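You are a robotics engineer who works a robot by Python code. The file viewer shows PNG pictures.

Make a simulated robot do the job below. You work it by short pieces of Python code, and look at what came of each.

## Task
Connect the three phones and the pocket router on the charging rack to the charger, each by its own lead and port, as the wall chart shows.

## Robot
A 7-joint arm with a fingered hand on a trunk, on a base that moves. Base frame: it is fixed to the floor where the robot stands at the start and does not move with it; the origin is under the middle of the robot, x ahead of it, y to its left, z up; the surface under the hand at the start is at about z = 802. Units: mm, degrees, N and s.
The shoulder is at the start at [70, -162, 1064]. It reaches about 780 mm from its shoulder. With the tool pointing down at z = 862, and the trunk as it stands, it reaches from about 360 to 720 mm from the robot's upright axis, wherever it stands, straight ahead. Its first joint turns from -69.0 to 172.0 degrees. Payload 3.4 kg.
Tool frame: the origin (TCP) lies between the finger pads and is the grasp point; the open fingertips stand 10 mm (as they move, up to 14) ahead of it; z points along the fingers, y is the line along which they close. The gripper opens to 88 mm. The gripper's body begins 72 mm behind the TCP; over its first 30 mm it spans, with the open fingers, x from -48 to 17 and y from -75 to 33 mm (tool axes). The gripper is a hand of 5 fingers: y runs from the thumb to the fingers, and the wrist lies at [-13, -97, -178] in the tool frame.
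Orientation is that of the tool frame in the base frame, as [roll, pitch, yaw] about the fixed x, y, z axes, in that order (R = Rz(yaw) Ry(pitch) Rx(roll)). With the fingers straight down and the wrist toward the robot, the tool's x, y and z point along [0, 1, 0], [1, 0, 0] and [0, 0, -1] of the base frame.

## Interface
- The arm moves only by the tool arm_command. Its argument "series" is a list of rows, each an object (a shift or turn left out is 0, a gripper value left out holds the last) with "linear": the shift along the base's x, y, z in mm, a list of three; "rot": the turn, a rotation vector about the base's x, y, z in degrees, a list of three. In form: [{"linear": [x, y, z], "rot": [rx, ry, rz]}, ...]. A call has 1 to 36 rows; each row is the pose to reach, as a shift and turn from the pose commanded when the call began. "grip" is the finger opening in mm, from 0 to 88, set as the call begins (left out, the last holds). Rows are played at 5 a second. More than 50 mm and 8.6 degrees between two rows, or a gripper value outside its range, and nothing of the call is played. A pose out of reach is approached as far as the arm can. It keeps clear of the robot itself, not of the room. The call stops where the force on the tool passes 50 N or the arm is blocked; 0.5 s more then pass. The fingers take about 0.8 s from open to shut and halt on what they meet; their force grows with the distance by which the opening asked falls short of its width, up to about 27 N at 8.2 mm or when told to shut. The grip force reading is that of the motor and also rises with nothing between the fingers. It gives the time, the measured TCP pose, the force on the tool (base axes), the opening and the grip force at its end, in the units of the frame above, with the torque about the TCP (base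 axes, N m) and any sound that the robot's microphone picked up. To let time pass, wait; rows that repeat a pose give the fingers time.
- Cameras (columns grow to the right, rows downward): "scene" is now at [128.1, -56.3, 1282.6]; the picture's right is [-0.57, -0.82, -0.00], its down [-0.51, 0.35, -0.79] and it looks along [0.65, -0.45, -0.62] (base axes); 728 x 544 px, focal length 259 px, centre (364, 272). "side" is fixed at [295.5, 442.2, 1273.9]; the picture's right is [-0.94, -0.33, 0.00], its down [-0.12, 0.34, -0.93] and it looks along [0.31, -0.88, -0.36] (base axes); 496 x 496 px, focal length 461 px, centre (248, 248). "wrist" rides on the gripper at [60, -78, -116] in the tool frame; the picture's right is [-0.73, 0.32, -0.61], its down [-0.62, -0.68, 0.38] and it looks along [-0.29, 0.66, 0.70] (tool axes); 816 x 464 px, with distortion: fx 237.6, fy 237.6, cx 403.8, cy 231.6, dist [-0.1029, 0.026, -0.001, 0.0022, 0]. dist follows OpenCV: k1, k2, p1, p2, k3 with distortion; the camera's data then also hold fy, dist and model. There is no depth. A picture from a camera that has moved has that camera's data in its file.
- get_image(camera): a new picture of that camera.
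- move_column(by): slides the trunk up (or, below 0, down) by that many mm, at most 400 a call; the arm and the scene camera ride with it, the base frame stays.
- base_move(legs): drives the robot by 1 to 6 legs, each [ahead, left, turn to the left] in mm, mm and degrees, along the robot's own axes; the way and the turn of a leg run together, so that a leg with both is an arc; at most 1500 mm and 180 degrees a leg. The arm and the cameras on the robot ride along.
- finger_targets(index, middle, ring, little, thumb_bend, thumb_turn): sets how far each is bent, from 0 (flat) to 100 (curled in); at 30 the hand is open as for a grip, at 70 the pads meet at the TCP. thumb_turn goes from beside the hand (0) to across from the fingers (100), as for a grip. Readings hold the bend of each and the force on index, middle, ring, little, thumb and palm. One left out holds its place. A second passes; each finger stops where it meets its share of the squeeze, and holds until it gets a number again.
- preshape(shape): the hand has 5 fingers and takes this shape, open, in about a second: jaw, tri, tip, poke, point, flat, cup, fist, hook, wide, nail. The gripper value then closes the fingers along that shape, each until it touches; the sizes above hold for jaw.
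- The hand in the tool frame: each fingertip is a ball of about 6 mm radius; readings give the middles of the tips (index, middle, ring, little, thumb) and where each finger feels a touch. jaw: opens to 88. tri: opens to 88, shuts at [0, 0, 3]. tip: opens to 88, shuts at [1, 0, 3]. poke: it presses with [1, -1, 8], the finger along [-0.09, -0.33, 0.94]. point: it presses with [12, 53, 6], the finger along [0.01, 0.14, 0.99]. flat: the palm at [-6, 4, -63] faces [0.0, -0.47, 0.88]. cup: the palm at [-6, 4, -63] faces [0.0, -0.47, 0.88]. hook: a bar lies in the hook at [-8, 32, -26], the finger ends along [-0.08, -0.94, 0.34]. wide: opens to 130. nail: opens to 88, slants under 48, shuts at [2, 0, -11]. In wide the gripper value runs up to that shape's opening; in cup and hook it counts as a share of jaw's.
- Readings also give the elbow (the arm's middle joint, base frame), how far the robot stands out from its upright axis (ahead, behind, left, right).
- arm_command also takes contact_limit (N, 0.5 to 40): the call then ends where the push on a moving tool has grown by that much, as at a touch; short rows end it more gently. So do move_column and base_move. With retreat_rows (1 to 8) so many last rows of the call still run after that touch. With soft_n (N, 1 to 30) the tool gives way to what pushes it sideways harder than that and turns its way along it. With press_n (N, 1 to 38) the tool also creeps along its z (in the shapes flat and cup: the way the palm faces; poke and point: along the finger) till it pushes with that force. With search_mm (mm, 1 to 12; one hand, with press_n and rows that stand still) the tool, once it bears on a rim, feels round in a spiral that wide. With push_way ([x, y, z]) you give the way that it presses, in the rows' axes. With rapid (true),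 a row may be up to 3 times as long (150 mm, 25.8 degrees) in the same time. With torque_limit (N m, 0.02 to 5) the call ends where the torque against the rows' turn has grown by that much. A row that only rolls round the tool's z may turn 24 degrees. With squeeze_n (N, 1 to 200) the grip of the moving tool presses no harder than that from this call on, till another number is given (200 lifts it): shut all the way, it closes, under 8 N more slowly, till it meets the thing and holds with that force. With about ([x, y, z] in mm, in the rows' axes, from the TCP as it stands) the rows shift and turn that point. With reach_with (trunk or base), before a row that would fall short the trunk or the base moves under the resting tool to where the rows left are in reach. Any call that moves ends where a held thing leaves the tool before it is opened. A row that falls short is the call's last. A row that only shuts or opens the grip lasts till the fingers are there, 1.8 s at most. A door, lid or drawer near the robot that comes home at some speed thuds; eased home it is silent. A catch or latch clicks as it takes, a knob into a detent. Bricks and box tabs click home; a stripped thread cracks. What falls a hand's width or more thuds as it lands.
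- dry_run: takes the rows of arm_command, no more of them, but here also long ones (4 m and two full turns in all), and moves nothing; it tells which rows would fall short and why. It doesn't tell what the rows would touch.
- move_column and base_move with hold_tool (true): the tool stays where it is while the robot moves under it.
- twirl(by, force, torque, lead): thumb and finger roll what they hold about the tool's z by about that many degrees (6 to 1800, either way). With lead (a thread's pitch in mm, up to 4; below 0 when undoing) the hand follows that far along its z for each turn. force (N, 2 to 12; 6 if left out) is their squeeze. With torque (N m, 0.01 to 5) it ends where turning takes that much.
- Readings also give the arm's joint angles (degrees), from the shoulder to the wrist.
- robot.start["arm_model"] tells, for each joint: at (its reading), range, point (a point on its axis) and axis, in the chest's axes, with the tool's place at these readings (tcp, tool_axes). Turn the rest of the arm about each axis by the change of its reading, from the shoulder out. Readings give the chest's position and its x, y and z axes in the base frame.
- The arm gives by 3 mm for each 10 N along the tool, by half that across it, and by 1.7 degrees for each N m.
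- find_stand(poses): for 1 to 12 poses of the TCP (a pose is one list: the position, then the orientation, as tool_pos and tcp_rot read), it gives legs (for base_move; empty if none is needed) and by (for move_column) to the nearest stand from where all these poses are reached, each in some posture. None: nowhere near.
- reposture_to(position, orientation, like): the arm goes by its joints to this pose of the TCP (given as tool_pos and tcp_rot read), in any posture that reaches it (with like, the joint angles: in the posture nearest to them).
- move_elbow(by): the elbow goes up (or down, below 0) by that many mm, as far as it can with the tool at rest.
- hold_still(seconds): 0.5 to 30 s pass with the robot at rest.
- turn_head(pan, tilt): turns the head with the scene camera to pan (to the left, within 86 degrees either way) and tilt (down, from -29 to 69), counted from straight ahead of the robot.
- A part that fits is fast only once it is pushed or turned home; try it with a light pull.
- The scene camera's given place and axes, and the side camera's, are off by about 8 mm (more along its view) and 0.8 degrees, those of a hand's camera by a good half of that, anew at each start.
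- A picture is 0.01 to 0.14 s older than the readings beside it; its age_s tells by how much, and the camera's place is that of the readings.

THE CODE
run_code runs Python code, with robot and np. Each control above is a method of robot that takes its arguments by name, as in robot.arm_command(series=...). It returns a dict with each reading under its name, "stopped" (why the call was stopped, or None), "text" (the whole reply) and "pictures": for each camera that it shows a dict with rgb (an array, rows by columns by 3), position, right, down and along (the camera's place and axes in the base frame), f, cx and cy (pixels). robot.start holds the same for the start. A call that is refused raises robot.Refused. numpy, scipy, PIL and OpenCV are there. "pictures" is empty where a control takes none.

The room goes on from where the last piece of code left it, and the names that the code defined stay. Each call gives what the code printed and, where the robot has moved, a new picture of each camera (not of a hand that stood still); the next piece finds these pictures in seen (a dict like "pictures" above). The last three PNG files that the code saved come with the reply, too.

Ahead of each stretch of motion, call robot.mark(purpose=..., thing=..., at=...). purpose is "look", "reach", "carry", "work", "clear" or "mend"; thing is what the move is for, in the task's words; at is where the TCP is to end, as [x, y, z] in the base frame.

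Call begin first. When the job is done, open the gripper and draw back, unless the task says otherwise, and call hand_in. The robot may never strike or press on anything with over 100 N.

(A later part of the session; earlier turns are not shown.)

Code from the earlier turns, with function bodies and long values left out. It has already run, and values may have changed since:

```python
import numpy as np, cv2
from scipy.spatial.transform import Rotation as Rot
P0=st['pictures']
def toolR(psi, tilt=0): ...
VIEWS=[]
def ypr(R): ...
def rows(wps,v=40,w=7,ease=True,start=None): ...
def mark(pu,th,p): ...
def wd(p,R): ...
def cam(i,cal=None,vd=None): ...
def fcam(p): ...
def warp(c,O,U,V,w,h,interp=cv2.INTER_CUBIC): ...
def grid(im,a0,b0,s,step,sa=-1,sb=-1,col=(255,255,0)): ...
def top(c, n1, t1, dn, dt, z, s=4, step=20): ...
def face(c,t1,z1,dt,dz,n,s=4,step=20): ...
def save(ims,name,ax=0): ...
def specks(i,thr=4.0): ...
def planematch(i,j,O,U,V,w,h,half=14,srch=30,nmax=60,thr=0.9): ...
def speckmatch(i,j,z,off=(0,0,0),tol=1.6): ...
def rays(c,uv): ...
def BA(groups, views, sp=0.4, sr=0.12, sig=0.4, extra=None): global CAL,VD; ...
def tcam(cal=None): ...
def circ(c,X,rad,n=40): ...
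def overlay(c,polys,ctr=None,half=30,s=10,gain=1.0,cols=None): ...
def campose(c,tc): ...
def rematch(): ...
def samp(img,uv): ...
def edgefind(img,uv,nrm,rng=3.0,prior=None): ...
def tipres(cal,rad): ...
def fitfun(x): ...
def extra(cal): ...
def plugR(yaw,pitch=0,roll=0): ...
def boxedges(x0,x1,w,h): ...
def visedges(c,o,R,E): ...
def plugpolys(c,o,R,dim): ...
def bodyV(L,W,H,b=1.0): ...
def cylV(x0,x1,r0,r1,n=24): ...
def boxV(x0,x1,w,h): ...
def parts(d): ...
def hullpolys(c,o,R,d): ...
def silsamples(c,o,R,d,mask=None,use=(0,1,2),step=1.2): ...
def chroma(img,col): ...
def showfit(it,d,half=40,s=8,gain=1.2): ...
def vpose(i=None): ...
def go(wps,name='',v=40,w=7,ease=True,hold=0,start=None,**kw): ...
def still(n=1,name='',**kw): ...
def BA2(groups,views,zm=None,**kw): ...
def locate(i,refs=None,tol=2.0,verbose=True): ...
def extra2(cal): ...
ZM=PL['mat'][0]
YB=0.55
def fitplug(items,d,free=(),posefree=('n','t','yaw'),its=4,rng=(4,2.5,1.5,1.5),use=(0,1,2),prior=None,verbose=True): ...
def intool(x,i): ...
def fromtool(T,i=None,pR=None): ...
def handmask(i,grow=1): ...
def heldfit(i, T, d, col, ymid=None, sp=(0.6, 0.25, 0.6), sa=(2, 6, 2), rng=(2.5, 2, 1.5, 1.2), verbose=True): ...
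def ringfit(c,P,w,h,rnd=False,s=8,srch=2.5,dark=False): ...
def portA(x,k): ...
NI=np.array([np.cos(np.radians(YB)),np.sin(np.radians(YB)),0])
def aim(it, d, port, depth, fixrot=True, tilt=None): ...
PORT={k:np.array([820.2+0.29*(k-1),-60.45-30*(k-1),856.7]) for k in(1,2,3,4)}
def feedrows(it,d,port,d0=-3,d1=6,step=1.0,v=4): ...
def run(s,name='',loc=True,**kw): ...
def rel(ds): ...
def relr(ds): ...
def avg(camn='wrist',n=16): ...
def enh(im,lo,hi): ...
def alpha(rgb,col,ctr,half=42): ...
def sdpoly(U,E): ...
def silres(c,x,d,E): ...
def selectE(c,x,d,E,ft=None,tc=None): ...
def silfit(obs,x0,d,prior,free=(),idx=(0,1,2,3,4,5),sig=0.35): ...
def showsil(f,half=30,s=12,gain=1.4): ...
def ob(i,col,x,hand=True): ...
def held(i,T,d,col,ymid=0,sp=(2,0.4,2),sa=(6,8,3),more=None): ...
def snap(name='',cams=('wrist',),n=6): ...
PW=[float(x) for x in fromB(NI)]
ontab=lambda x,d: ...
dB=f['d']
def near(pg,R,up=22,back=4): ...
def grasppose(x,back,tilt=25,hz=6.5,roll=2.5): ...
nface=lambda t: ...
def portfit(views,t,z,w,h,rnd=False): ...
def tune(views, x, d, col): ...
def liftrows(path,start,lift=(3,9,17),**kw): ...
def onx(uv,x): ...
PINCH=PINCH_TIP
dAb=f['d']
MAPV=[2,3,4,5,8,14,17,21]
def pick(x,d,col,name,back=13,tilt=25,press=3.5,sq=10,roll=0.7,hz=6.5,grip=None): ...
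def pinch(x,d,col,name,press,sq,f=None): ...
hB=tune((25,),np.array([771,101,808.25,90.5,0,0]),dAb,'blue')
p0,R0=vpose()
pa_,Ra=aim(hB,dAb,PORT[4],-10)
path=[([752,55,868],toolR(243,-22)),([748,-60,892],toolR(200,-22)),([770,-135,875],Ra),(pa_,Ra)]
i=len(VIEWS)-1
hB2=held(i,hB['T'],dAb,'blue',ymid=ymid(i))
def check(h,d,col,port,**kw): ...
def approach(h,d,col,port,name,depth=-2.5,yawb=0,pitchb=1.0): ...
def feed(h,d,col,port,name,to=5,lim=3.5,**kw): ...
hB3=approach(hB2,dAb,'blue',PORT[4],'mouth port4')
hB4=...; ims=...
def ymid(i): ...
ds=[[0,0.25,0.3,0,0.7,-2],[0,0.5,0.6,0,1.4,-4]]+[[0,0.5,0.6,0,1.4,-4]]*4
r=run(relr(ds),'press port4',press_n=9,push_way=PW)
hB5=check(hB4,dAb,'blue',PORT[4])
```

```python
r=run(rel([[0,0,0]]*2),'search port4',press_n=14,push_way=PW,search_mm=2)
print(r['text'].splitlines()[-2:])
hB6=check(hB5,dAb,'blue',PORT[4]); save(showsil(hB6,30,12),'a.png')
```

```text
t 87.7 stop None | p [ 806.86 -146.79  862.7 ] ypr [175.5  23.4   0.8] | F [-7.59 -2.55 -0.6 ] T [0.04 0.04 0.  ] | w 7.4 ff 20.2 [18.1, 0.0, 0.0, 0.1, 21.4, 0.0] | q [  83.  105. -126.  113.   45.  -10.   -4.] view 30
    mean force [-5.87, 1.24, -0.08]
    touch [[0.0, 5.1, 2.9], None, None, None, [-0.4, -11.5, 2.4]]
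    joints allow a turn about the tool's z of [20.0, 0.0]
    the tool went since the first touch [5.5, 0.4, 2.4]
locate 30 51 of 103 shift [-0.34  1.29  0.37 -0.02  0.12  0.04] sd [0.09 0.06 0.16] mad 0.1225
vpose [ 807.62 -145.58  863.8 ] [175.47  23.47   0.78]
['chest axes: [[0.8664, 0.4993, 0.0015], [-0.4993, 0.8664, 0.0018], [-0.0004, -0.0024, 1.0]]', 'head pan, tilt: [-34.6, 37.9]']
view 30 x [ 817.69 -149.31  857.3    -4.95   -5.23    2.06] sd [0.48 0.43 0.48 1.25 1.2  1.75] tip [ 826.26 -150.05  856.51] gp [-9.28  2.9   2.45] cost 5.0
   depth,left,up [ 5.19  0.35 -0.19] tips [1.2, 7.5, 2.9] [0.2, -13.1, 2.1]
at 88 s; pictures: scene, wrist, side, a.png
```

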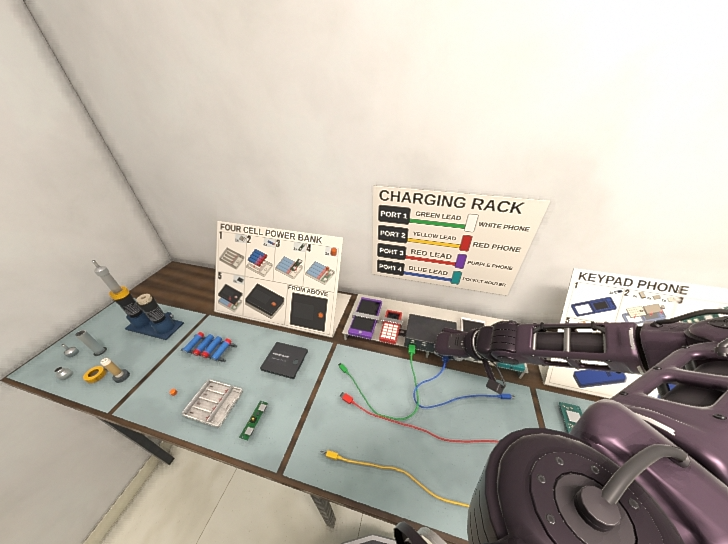

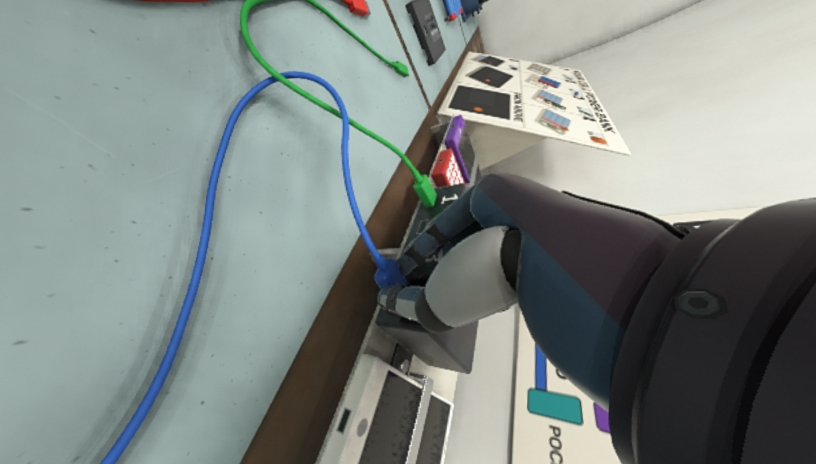

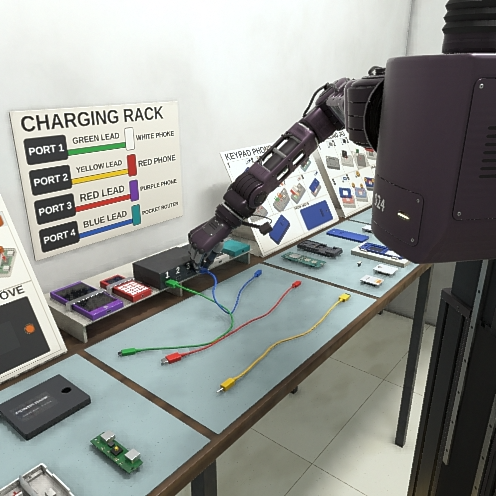

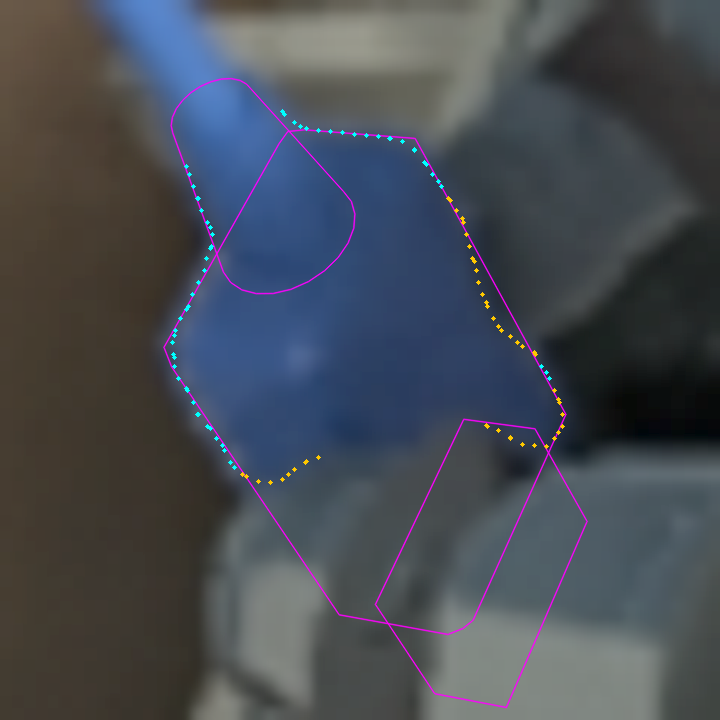

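```python
def straighten(h,port,n=8,up=0.0,gain=1.0):
    # rows that put the held plug on the port's axis at its present depth
    x=h['x']; p,R=vpose(); Rp=plugR(*x[3:]); dR=plugR(YB,up,x[5]*0.5)@Rp.T; e=h['e']
    tip=port+NI*e[0]; p2=tip+dR@(p-h['tip']); rv=Rot.from_matrix(dR).as_rotvec(degrees=True)*gain; dl=(p2-p); dl-=NI*(dl@NI)
    print('shift',dl,'turn',rv); full=np.r_[dl,rv]
    return relr([full*0.5]+[full]*n)
r=run(straighten(hB6,PORT[4],n=9,gain=0.8),'home port4',press_n=15,push_way=PW)
hB7=check(hB6,dAb,'blue',PORT[4]); save(showsil(hB7,30,12),'a.png')
```

```text
shift [ 0.02 -2.05 -1.62] turn [-0.98 -4.15  4.43]
t 90.0 stop None | p [ 809.39 -147.89  861.6 ] ypr [180.2  27.4   1.5] | F [-14.13  -1.52   0.6 ] T [-0.01  0.05 -0.07] | w 8.8 ff 20.8 [19.7, 0.0, 0.1, 0.0, 21.2, 0.0] | q [  84.  105. -128.  112.   41.   -7.   -6.] view 31
    mean force [-12.74, 3.01, 0.44]
    touch [[0.8, 5.0, 3.3], None, None, None, [1.1, -11.0, 2.2]]
    joints allow a turn about the tool's z of [20.0, 0.0]
    heard snap
locate 31 40 of 83 shift [ 0.57  0.6   0.94  0.01  0.02 -0.09] sd [0.07 0.06 0.13] mad 0.0875
vpose [ 810.52 -147.52  862.62] [180.12  27.39   1.5 ]
view 31 x [ 820.01 -150.57  857.49   -0.56   -0.31    0.67] sd [0.5  0.46 0.49 1.37 1.41 1.74] tip [ 828.64 -150.65  857.45] gp [-7.97  2.9   2.03] cost 3.7
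   depth,left,up [ 7.57 -0.28  0.75] tips [1.2, 7.5, 2.9] [1.1, -14.4, 2.4]
at 90 s; pictures: scene, wrist, side, a.png
```

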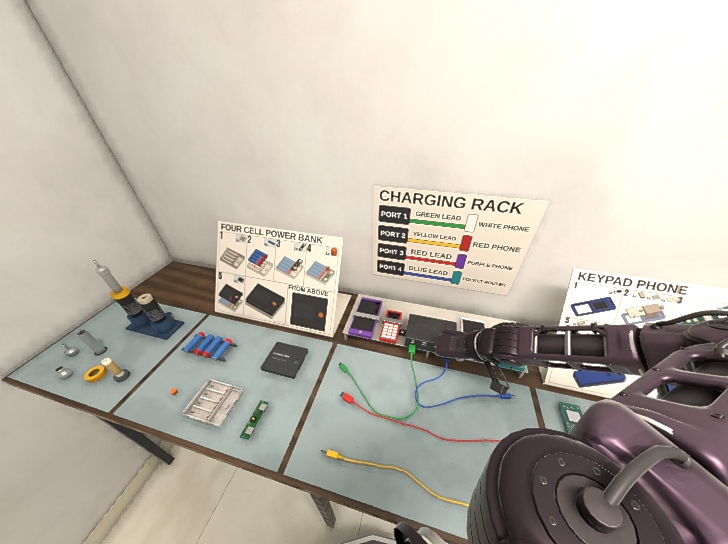

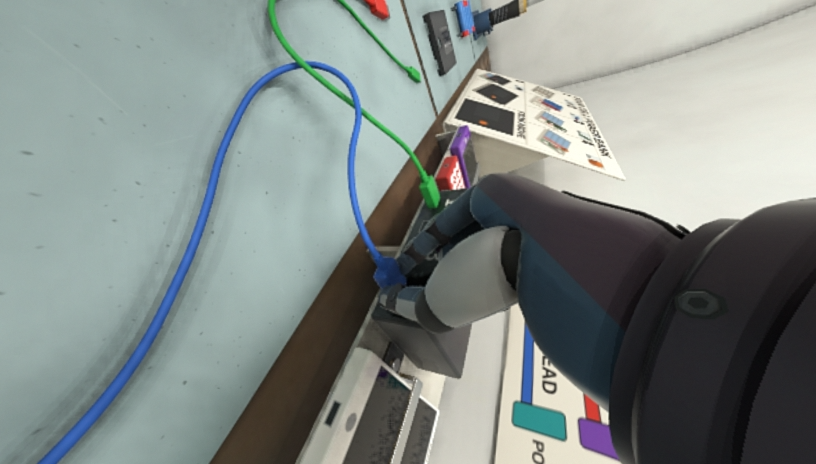

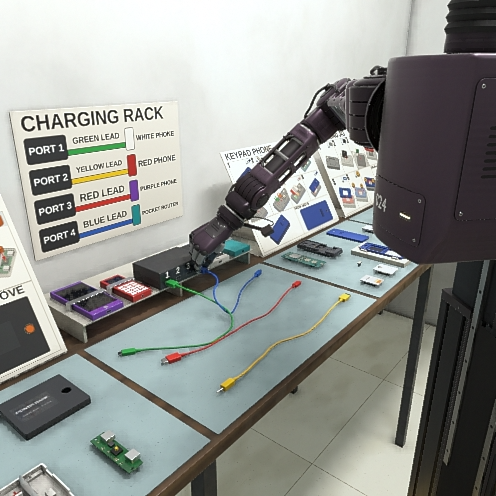

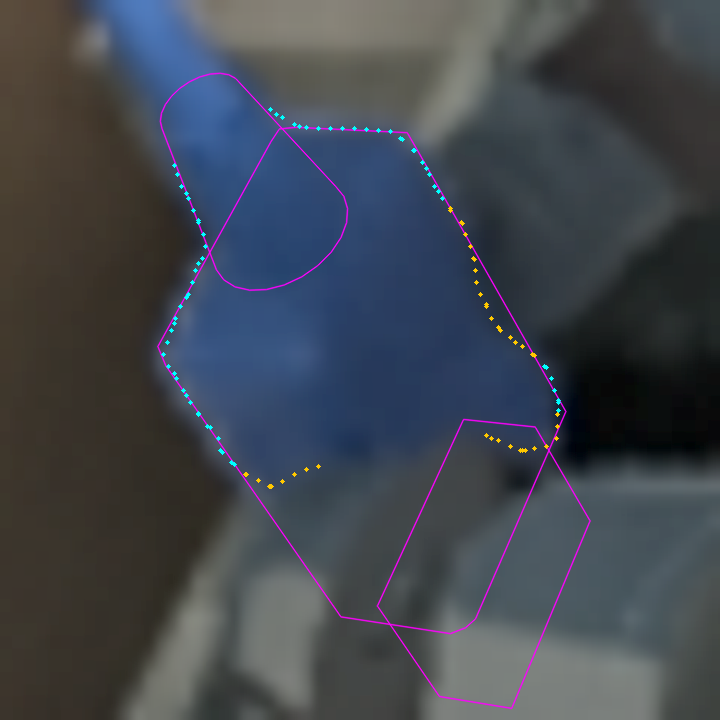

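```python
def pull(h,d,col,port,name,n=5):
    run(rel([[0,0,0]]*n),name,press_n=1.5,push_way=[-x for x in PW]); return check(h,d,col,port)
hB8=pull(hB7,dAb,'blue',PORT[4],'pull port4')
SCN=robot.get_image(camera='scene')['pictures']['scene']; SDE=robot.get_image(camera='side')['pictures']['side']
def both(n1,t1,dn,dt,z,s=4):
    a=fcam(robot.get_image(camera='scene')['pictures']['scene']); b=fcam(robot.get_image(camera='side')['pictures']['side'])
    return [top(a,n1,t1,dn,dt,z,s),top(b,n1,t1,dn,dt,z,s)]
save(both(850,-200,220,160,809,4)+[top(fcam(P0['side']),850,-200,220,160,809,4)],'a.png',1)
```

```text
t 91.3 stop None | p [ 806.2  -149.05  860.7 ] ypr [180.   27.8   1.5] | F [ 5.2  -2.58 -0.5 ] T [ 0.05  0.02 -0.08] | w 7.8 ff 19.6 [16.5, 0.0, 0.0, 0.1, 19.4, 0.0] | q [  88.  107. -131.  114.   38.  -10.   -5.] view 32
    mean force [-2.59, -1.25, -0.02]
    touch [[0.6, 6.1, 3.0], None, None, None, [-2.1, -10.2, 2.3]]
    joints allow a turn about the tool's z of [10.0, 0.0]
locate 32 45 of 98 shift [-1.09  0.72  0.37 -0.02  0.04  0.02] sd [0.07 0.06 0.13] mad 0.0925
vpose [ 806.48 -147.97  861.51] [180.01  27.75   1.54]
view 32 x [ 819.24 -150.25  857.2     3.57   -0.78   -0.25] sd [0.52 0.39 0.43 1.   1.13 1.64] tip [ 827.86 -149.71  857.08] gp [-11.04   2.88   1.16] cost 4.4
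   depth,left,up [6.8  0.67 0.38] tips [1.2, 7.5, 2.9] [-3.3, -14.5, 2.2]
at 92 s; pictures: scene, wrist, side, a.png
```

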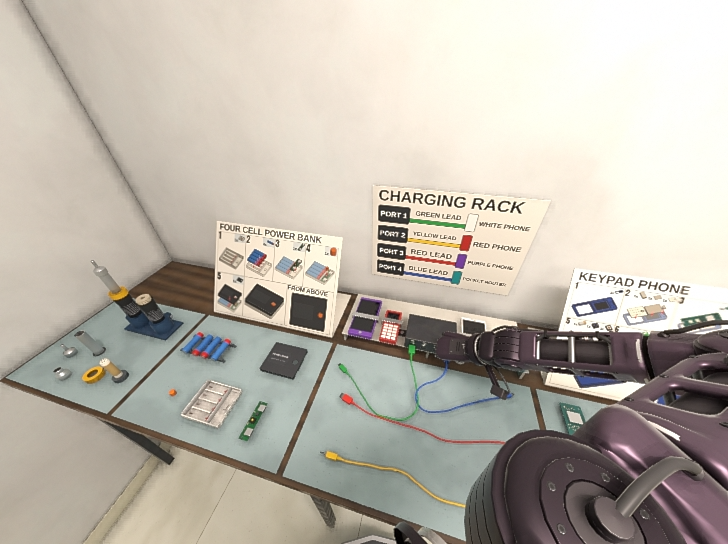

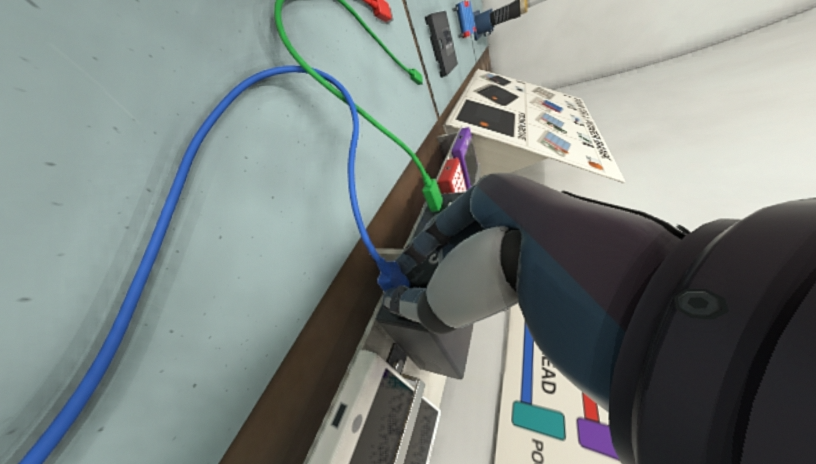

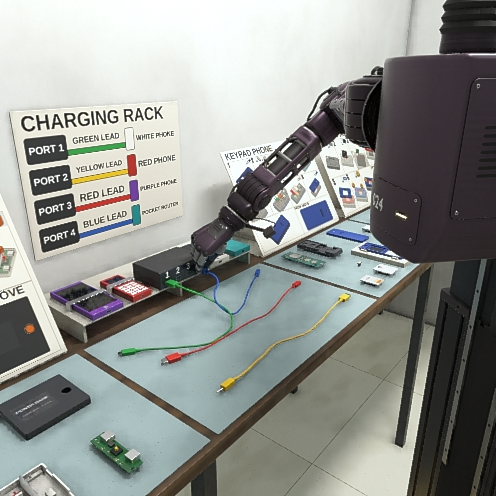

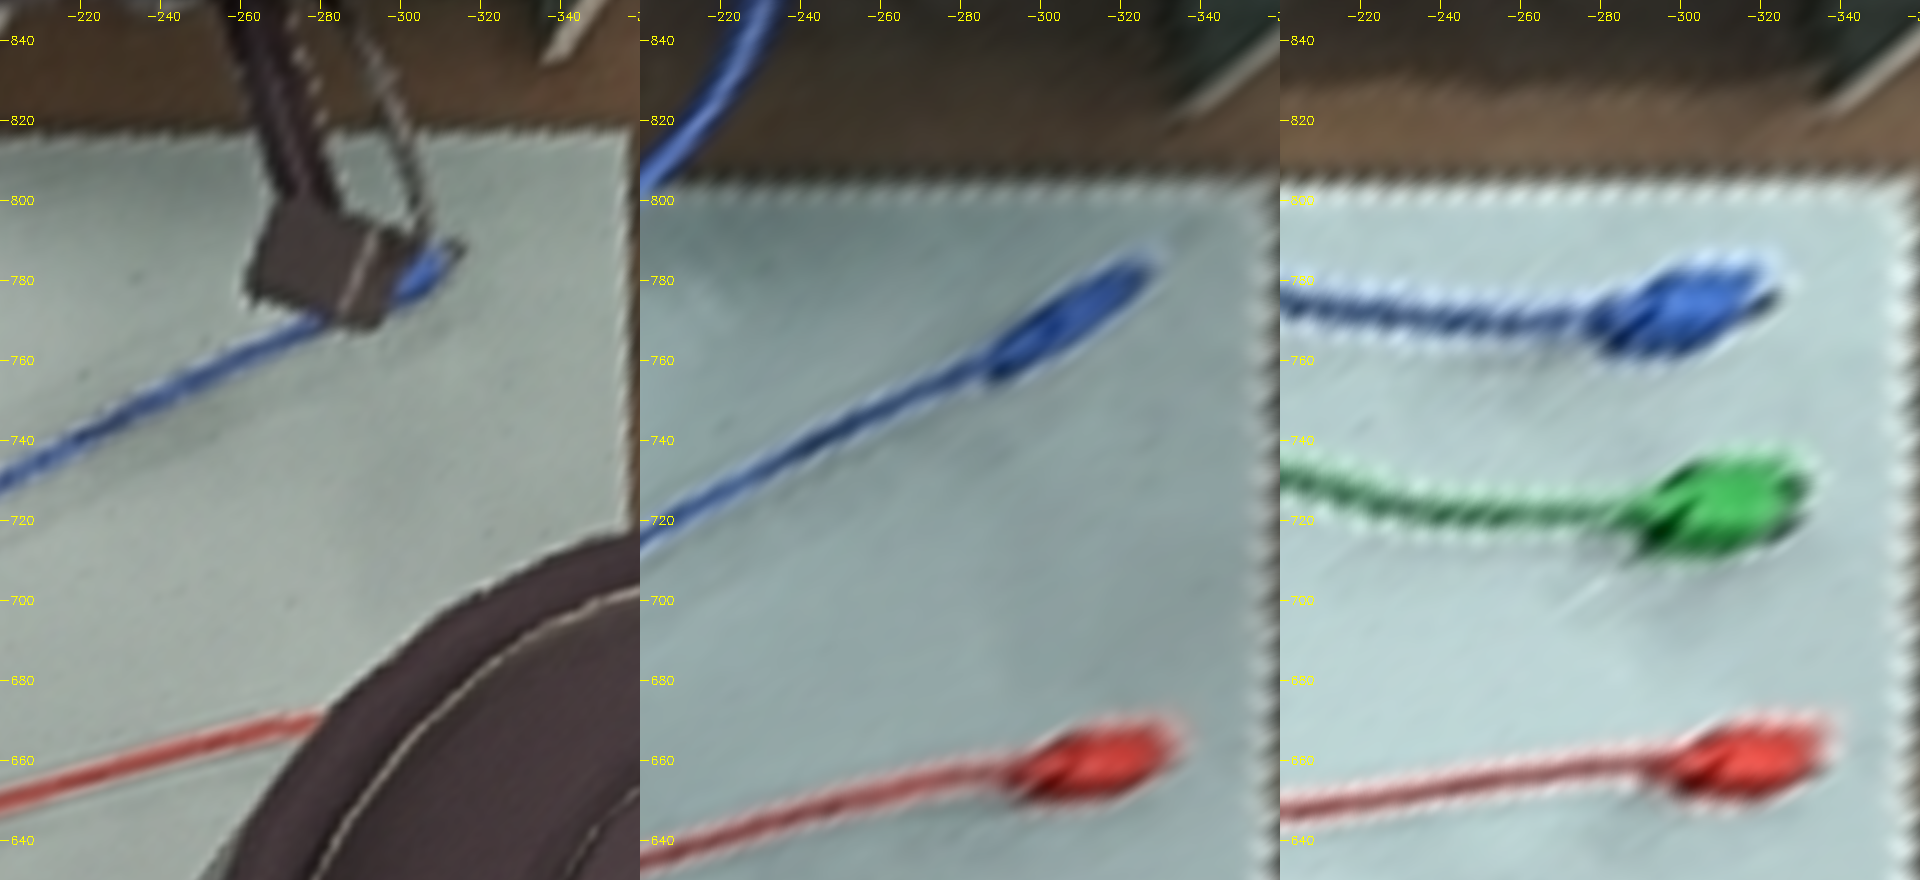

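```python
r=run(rel([[0,0,0]]*4),'reseat port4',press_n=10,push_way=PW); hB9=check(hB8,dAb,'blue',PORT[4])
xBS=np.array([776,-312,808.6,-63,0,0.])
p0,R0=vpose(); pg,Rg=grasppose(xBS,13,roll=0.7)
path=[(p0+[-8,0,18],R0),([775,-230,878],toolR(155,-25)),(near(pg,Rg,24),Rg)]
s=robot.dry_run(series=rows(path+[(pg,Rg),(pg+[-10,0,30],Rg),([780,-305,858],toolR(165,-25)),([810,-307,857],toolR(181,-25))],start=(p0,R0)))['text']; print(s)
if s.startswith('every row') and hB9['e'][0]>7:
    mark('clear','blue lead, charger plug',path[0][0])
    r=run(rel([[-1.5,0,0]]),'release port4',grip=22); p0,R0=vpose()
    mark('reach','blue lead, router plug',pg)
    r=run(rows(path,v=35,w=7,start=(p0,R0)),'pre blueS',grip=20); i=len(VIEWS)-1
    save([top(cam(i),830,-250,110,100,ZM+9,8,10)],'a.png')
```

```text
t 92.6 stop None | p [ 808.7  -149.21  861.4 ] ypr [180.3  27.4   1.6] | F [-9.07 -1.39 -0.9 ] T [-0.02  0.    0.  ] | w 8.1 ff 20.2 [19.0, 0.1, 0.0, 0.0, 21.1, 0.0] | q [  85.  105. -128.  112.   40.   -8.   -6.] view 33
    mean force [-3.98, -1.22, 0.28]
    touch [[1.5, 6.1, 3.4], None, None, None, [0.8, -10.1, 2.6]]
    joints allow a turn about the tool's z of [10.0, 0.0]
locate 33 44 of 105 shift [0.52 0.73 1.15 0.03 0.05 0.02] sd [0.08 0.06 0.15] mad 0.1175
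vpose [ 809.73 -147.6   862.41] [180.25  27.51   1.57]
view 33 x [ 820.19 -150.1   857.09   -0.35    0.5    -0.05] sd [0.48 0.47 0.51 1.38 1.47 1.74] tip [ 828.82 -150.15  857.17] gp [-8.88  2.35  2.38] cost 3.9
   depth,left,up [7.76 0.22 0.47] tips [1.2, 7.5, 2.9] [1.0, -14.0, 1.7]
every row is in reach
fingertips at the last pose, as now bent (base frame): [[662.0, -560.0, 852.0], [644.0, -564.0, 903.0], [653.0, -569.0, 914.0], [660.0, -571.0, 923.0], [654.0, -580.0, 853.0]]
t 94.2 stop None | p [ 811.3  -148.15  860.9 ] ypr [180.4  27.7   1.6] | F [-0.3   0.53  0.2 ] T [-0.04  0.01  0.01] | w 22.0 ff 0.1 [0.0, 0.0, 0.0, 0.0, 0.0, 0.0] | q [  85.  105. -129.  112.   39.   -8.   -6.] view 34
    joints allow a turn about the tool's z of [20.0, 0.0]
locate 34 46 of 97 shift [0.36 0.71 1.23 0.03 0.02 0.01] sd [0.07 0.06 0.13] mad 0.1225
vpose [ 811.81 -147.11  862.21] [180.25  27.59   1.55]
t 97.6 stop None | p [ 768.14 -297.1   834.9 ] ypr [116.8  24.9  -0.7] | F [-0.56 -0.21  0.  ] T [-0.02 -0.02  0.  ] | w 19.3 ff 0.0 [0.0, 0.0, 0.0, 0.0, 0.0, 0.1] | q [ 114.  139. -143.  122.    8.  -48.   36.] view 35
    joints allow a turn about the tool's z of [10.0, -50.0]
locate 35 44 of 78 shift [-0.51  0.02  0.78  0.05 -0.    0.04] sd [0.04 0.04 0.13] mad 0.0975
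vpose [ 768.04 -296.51  836.65] [116.79  24.94  -0.61]
at 98 s; pictures: scene, wrist, side, a.png
```

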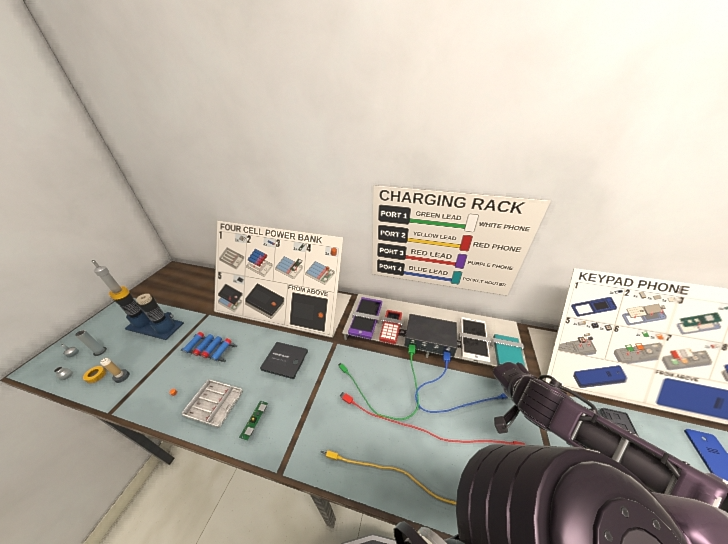

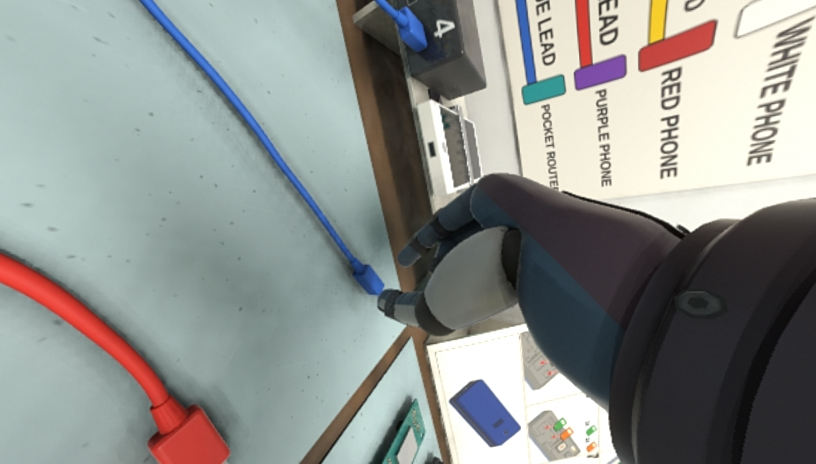

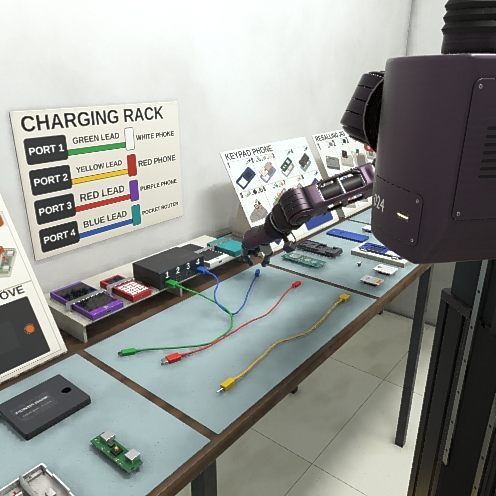

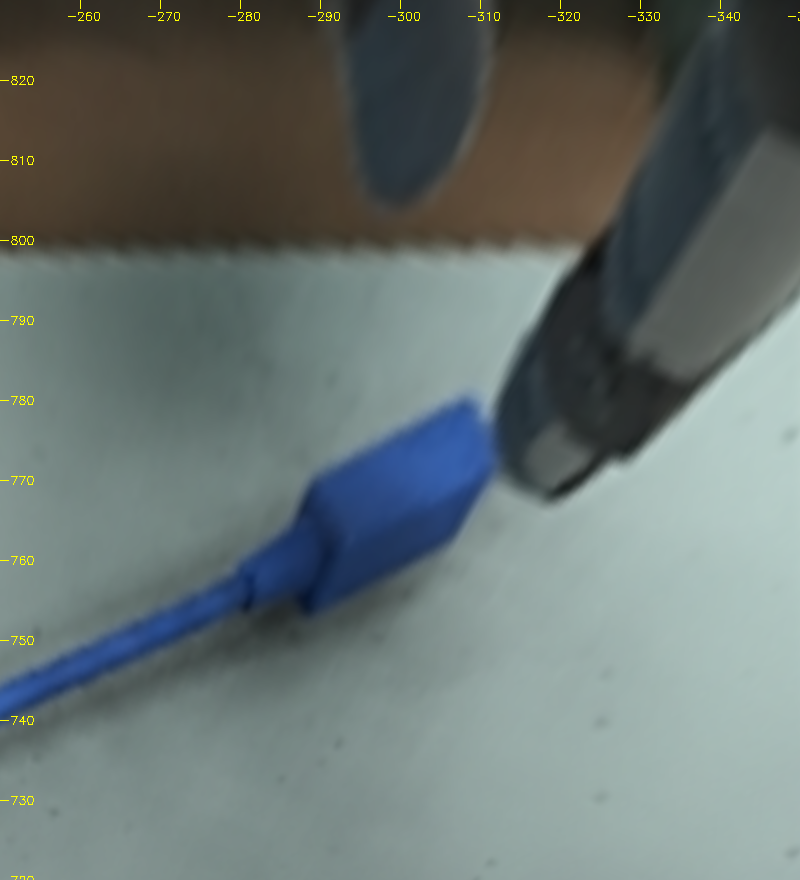

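```python
MAPV+= [26,31,35]
x=np.array([776,-310,808.6,-63,0,0.])
f=silfit([ob(35,'blue',x)],x,dB,ontab,free=('L','W','H'),idx=(0,1,2,3)); xBS=f['x']; print(xBS,f['cost'],{k:round(float(f['d'][k]),2) for k in('L','W','H','r0','r1')})
dB['l']=8.5
hS=pick(xBS,dB,'blue','blueS',back=13.5,tilt=25,sq=10)
```

```text
[ 775.83 -310.44  809.12  -61.88    0.      0.  ] 2.711373344187335 {'L': 23.45, 'W': 9.3, 'H': 10.42, 'r0': 1.96, 'r1': 3.31}
t 99.9 stop stopped in row 8: the force on the tool changed by as much as was asked; the commanded pose now lies on the row's line, as far along as the tool got | p [ 768.52 -297.28  813.8 ] ypr [117.9  25.2  -0.8] | F [0.46 0.49 1.6 ] T [-0.04  0.01 -0.02] | w 18.4 ff 0.0 [0.1, 0.0, 0.1, 0.1, 2.1, 0.0] | q [ 119.  142. -146.  118.    7.  -46.   32.] view 36
    touch [None, None, None, None, [2.1, -18.1, 10.1]]
    joints allow a turn about the tool's z of [0.0, -50.0]
    stopped in row 8 the force on the tool changed by as much as was asked; the commanded pose now lies on the row's line, as far along as the tool got
locate 36 63 of 67 shift [-0.11  0.53  0.95  0.03 -0.   -0.03] sd [0.02 0.02 0.06] mad 0.0725
vpose [ 768.59 -296.11  813.92] [117.8   25.21  -0.74]
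[[-0.4, 16.0, 4.0], [-8.3, -2.9, -39.7], [-20.7, -5.9, -46.4], [-29.8, -5.8, -52.3], [0.1, -16.0, 2.4]]
plug [ 776.59 -310.7   808.63  -61.76    0.      0.  ] gp [-15.19  -0.11   2.22]
t 100.8 stop None | p [ 768.65 -297.34  814.  ] ypr [117.9  25.2  -0.8] | F [0.62 0.33 3.8 ] T [ 0.03 -0.02  0.  ] | w 0.5 ff 9.7 [8.0, 0.1, 0.0, 0.0, 5.7, 0.0] | q [ 119.  142. -146.  118.    7.  -46.   32.] view 37
    touch [[1.1, 7.4, 6.4], None, None, None, [-0.7, -5.5, 2.7]]
    joints allow a turn about the tool's z of [0.0, -50.0]
locate 37 65 of 76 shift [-0.01  0.58  0.92  0.04  0.05 -0.01] sd [0.02 0.02 0.07] mad 0.1025
vpose [ 768.92 -296.12  814.02] [117.84  25.18  -0.71]
view 37 x [ 775.81 -309.68  810.67  -62.52    2.57    3.12] sd [0.69 0.5  0.76 2.24 2.42 2.33] tip [ 779.73 -317.21  811.05] gp [-13.73   0.24   0.88] cost 7.0
[[0.6, 7.7, 4.3], [-8.3, -2.9, -39.7], [-21.7, -5.9, -47.0], [-30.0, -5.7, -52.0], [-0.5, -10.0, 2.4]]
at 101 s; pictures: scene, wrist, side, a.png
```

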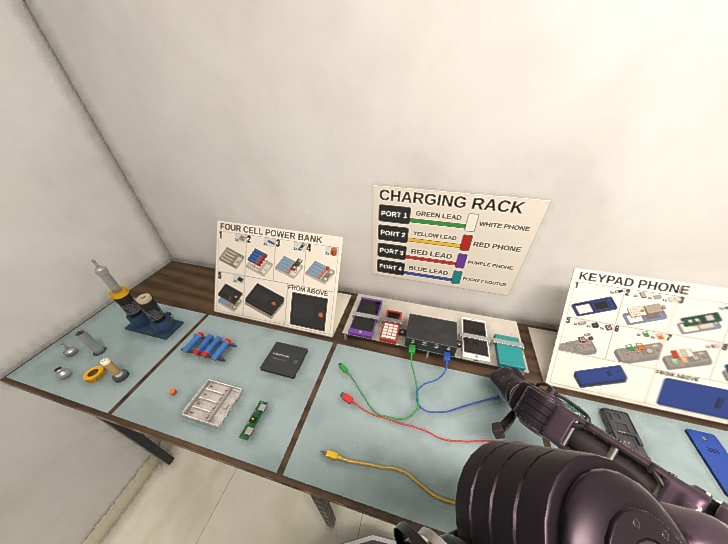

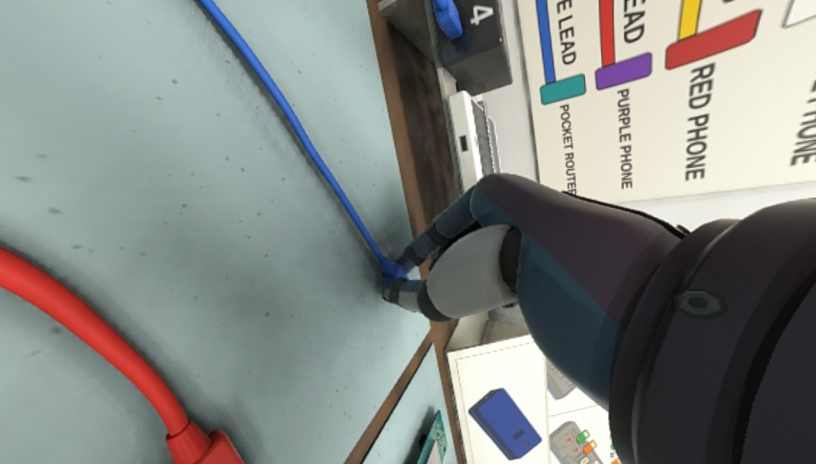

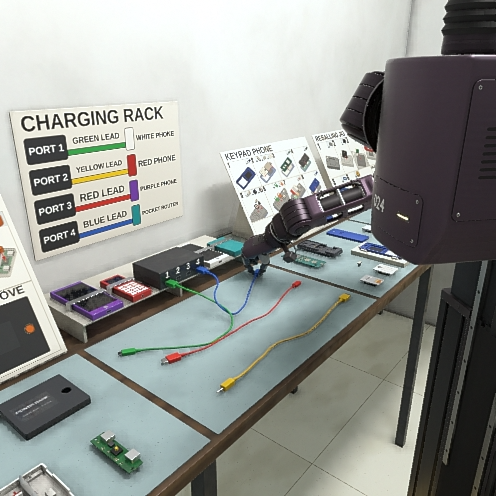

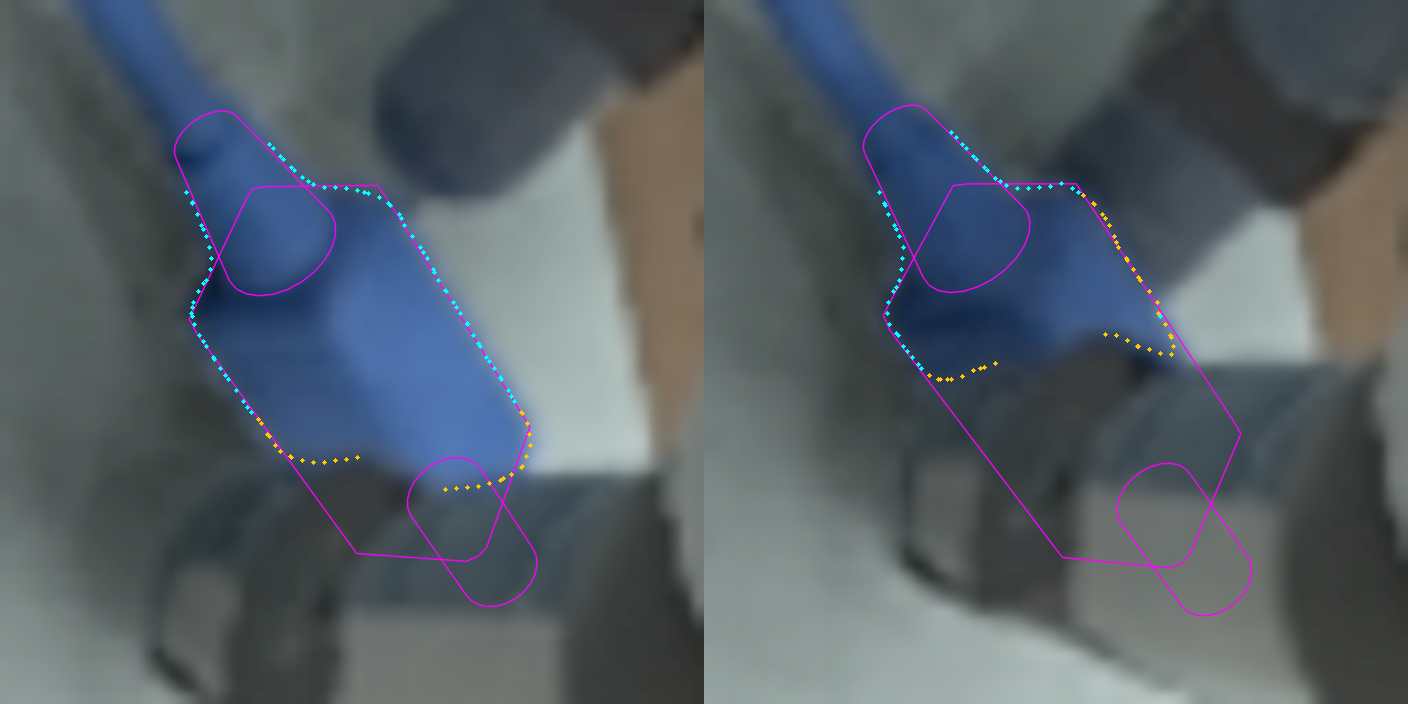

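```python
dS=dict(dB); dS.update(W=9.4,H=10.4,L=23.3,r0=2.2,r1=3.5)
x=np.array([775.8,-310.4,809.1,-62,0,0.])
f=silfit([ob(35,'blue',x),ob(36,'blue',x)],x,dS,ontab,free=('L','W','H','r0','r1'),idx=(0,1,2,3)); dS=f['d']; print(f['x'],{k:round(float(dS[k]),2) for k in('L','W','H','r0','r1')})
x=f['x']; f=silfit([ob(37,'blue',x)],x,dS,lambda x_,d:[(x_[2]-x[2])/0.05,(x_[3]-x[3])/2],idx=(0,1,2,3)); hS=f; hS['T']=intool(f['x'],37); print(f['x'],hS['T'][1].T@(PINCH-hS['T'][0]))
p0,R0=vpose(); pa_,Ra=aim(hS,dS,PORT['router'],-8); print(pa_,ypr(Ra))
path=[([770,-298,846],toolR(140,-25)),([780,-305,857],toolR(170,-25)),(pa_,Ra)]
mark('carry','blue lead to the pocket router',aim(hS,dS,PORT['router'],8.5)[0])
r=run(liftrows(path,(p0,R0),v=20,w=6.5),'pre router'); 
hS2=check(hS,dS,'blue',PORT['router'],sa=(2,8,3)); save(showsil(hS2,32,14),'a.png')
```

```text
[ 775.81 -310.41  809.14  -61.9     0.      0.  ] {'L': 23.16, 'W': 9.37, 'H': 10.46, 'r0': 1.97, 'r1': 3.58}
[ 777.69 -309.54  809.15  -59.53    0.      0.  ] [-14.57  -0.78   1.8 ]
[ 790.06 -308.4   856.37] [177.92  25.18  -0.71]
t 104.5 stop None | p [ 788.82 -308.3   854.6 ] ypr [178.   25.   -0.5] | F [-0.14  0.38  0.5 ] T [-0.03  0.04 -0.02] | w 3.3 ff 4.0 [5.3, 0.0, 0.0, 0.0, 5.2, 0.0] | q [  76.  119. -130.   96.    4.   24.   24.] view 38
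    touch [[1.3, 4.7, 3.5], None, None, None, [0.6, -5.7, 2.3]]
    joints allow a turn about the tool's z of [50.0, -200.0]
locate 38 35 of 78 shift [-0.1   0.34  0.71 -0.07 -0.07  0.02] sd [0.08 0.06 0.15] mad 0.1175
vpose [ 789.69 -307.44  855.26] [177.86  25.1   -0.59]
view 38 x [ 804.7  -307.61  851.64    1.01    0.99   -0.81] sd [0.54 0.58 0.83 1.78 2.26 2.46] tip [ 813.2  -307.46  851.79] gp [-13.55   0.38   0.78] cost 1.7
   depth,left,up [-9.37 -0.05  0.29] tips [0.6, 7.7, 4.3] [-0.5, -10.0, 2.4]
at 106 s; pictures: scene, wrist, side, a.png
```

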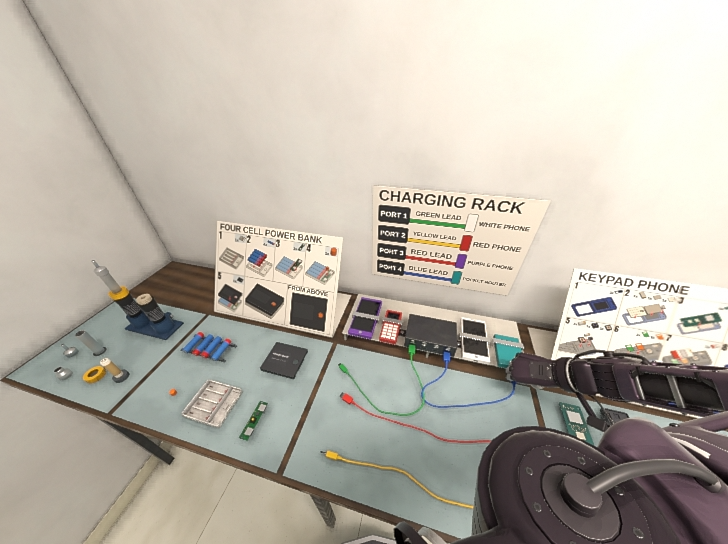

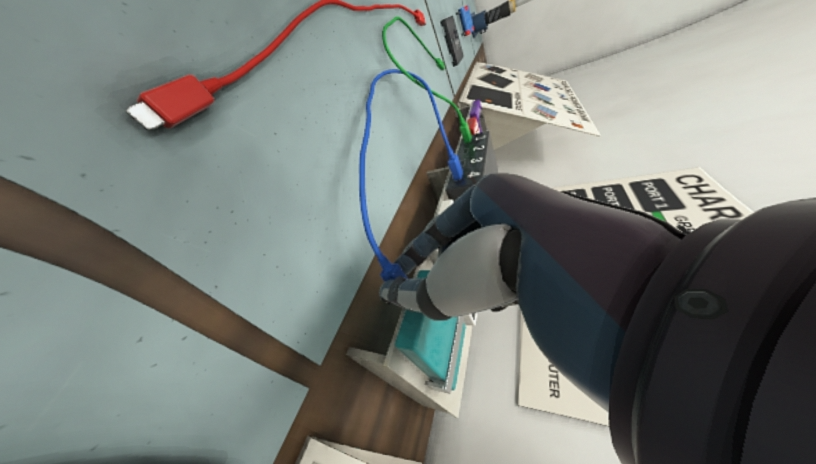

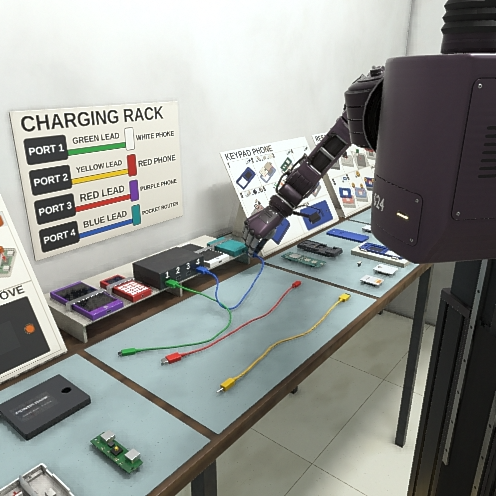

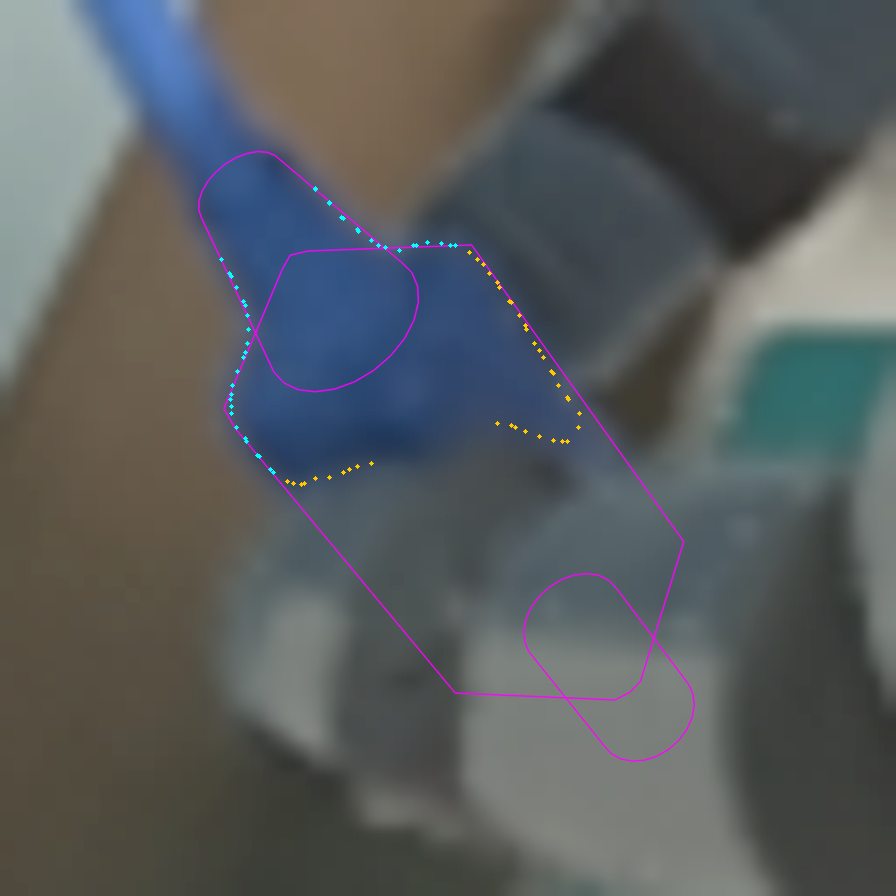

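```python
mark('work','blue lead into the pocket router',aim(hS2,dS,PORT['router'],8.5)[0])
def approach(h,d,col,port,name,depth=-3,yawb=0,pitchb=1.0,**kw):
    T=h['T']; R=plugR(YB+yawb,pitchb,h['x'][5]*(1 if d.get('round') else 0.3))@T[1].T; p=port+NI*depth-R@(T[0]+T[1]@[d['l'],0,0])
    s=rows([(p-NI*2.5,R),(p,R)],v=4,w=2.5,ease=False,start=vpose()); run(s,name); return check(h,d,col,port,**kw)
def feed(h,d,col,port,name,to=6,lim=4,ckw={},**kw):
    e=h['e']; lat=plugR(YB)@[0,-e[1],-e[2]]; n=int(np.ceil((to-e[0])/1.2))
    ds=[lat*0.7+NI*0.3,lat+NI*0.8]+[lat+NI*(0.8+1.2*k) for k in range(1,n)]
    run(rel(ds),name,contact_limit=lim,**kw); return check(h,d,col,port,**ckw)
hS3=approach(hS2,dS,'blue',PORT['router'],'mouth router',sa=(2,4,3)); ims=showsil(hS3,30,11)
if abs(hS3['e'][1])<2 and abs(hS3['e'][2])<2 and hS3['e'][0]<0:
    hS4=feed(hS3,dS,'blue',PORT['router'],'feed router',ckw=dict(sa=(4,6,3)),squeeze_n=14); ims+=showsil(hS4,30,11)
save(ims,'a.png',1)
```

```text
t 107.2 stop None | p [ 796.42 -307.56  854.  ] ypr [177.2  25.5  -0.8] | F [ 0.02 -0.63 -0.7 ] T [ 0.05 -0.01 -0.02] | w 2.8 ff 4.2 [5.6, 0.1, 0.1, 0.0, 5.6, 0.1] | q [  77.  118. -131.   95.    4.   24.   24.] view 39
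    touch [[1.2, 4.5, 4.1], None, None, None, [0.4, -4.2, 2.2]]
    joints allow a turn about the tool's z of [60.0, -210.0]
locate 39 36 of 83 shift [-0.75  0.64  1.52 -0.02  0.01  0.06] sd [0.06 0.05 0.11] mad 0.1125
vpose [ 796.45 -307.43  855.13] [177.2   25.63  -0.83]
view 39 x [ 811.   -307.43  851.42    0.6     0.79   -0.73] sd [0.55 0.54 0.76 1.68 1.99 2.53] tip [ 819.5  -307.34  851.54] gp [-13.08   0.1    0.82] cost 1.4
   depth,left,up [-3.07  0.01  0.04] tips [0.6, 7.7, 4.3] [-0.5, -10.0, 2.4]
t 110.0 stop stopped in row 7: the force on the tool changed by as much as was asked; the commanded pose now lies on the row's line, as far along as the tool got | p [ 798.83 -310.08  853.5 ] ypr [177.4  25.6  -0.8] | F [-0.98  0.07 -1.  ] T [ 0.01  0.01 -0.02] | w 2.6 ff 13.5 [14.2, 0.0, 0.1, 0.1, 14.0, 0.0] | q [  77.  118. -131.   94.    4.   24.   24.] view 40
    touch [[0.3, 4.8, 4.0], None, None, None, [0.6, -5.5, 3.2]]
    joints allow a turn about the tool's z of [60.0, -210.0]
    stopped in row 7 the force on the tool changed by as much as was asked; the commanded pose now lies on the row's line, as far along as the tool got
locate 40 34 of 76 shift [ 0.68  1.36  0.92  0.01 -0.05 -0.02] sd [0.07 0.06 0.15] mad 0.1
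vpose [ 799.64 -308.04  854.74] [177.22  25.59  -0.86]
view 40 x [ 814.4  -307.81  851.87    2.99    3.59   -3.  ] sd [0.57 0.7  0.86 2.47 2.98 2.6 ] tip [ 822.87 -307.37  852.4 ] gp [-13.28   0.41   0.66] cost 4.3
   depth,left,up [ 0.3  -0.05  0.9 ] tips [2.3, 7.3, 4.2] [-1.0, -9.8, 2.4]
at 110 s; pictures: scene, wrist, side, a.png
```

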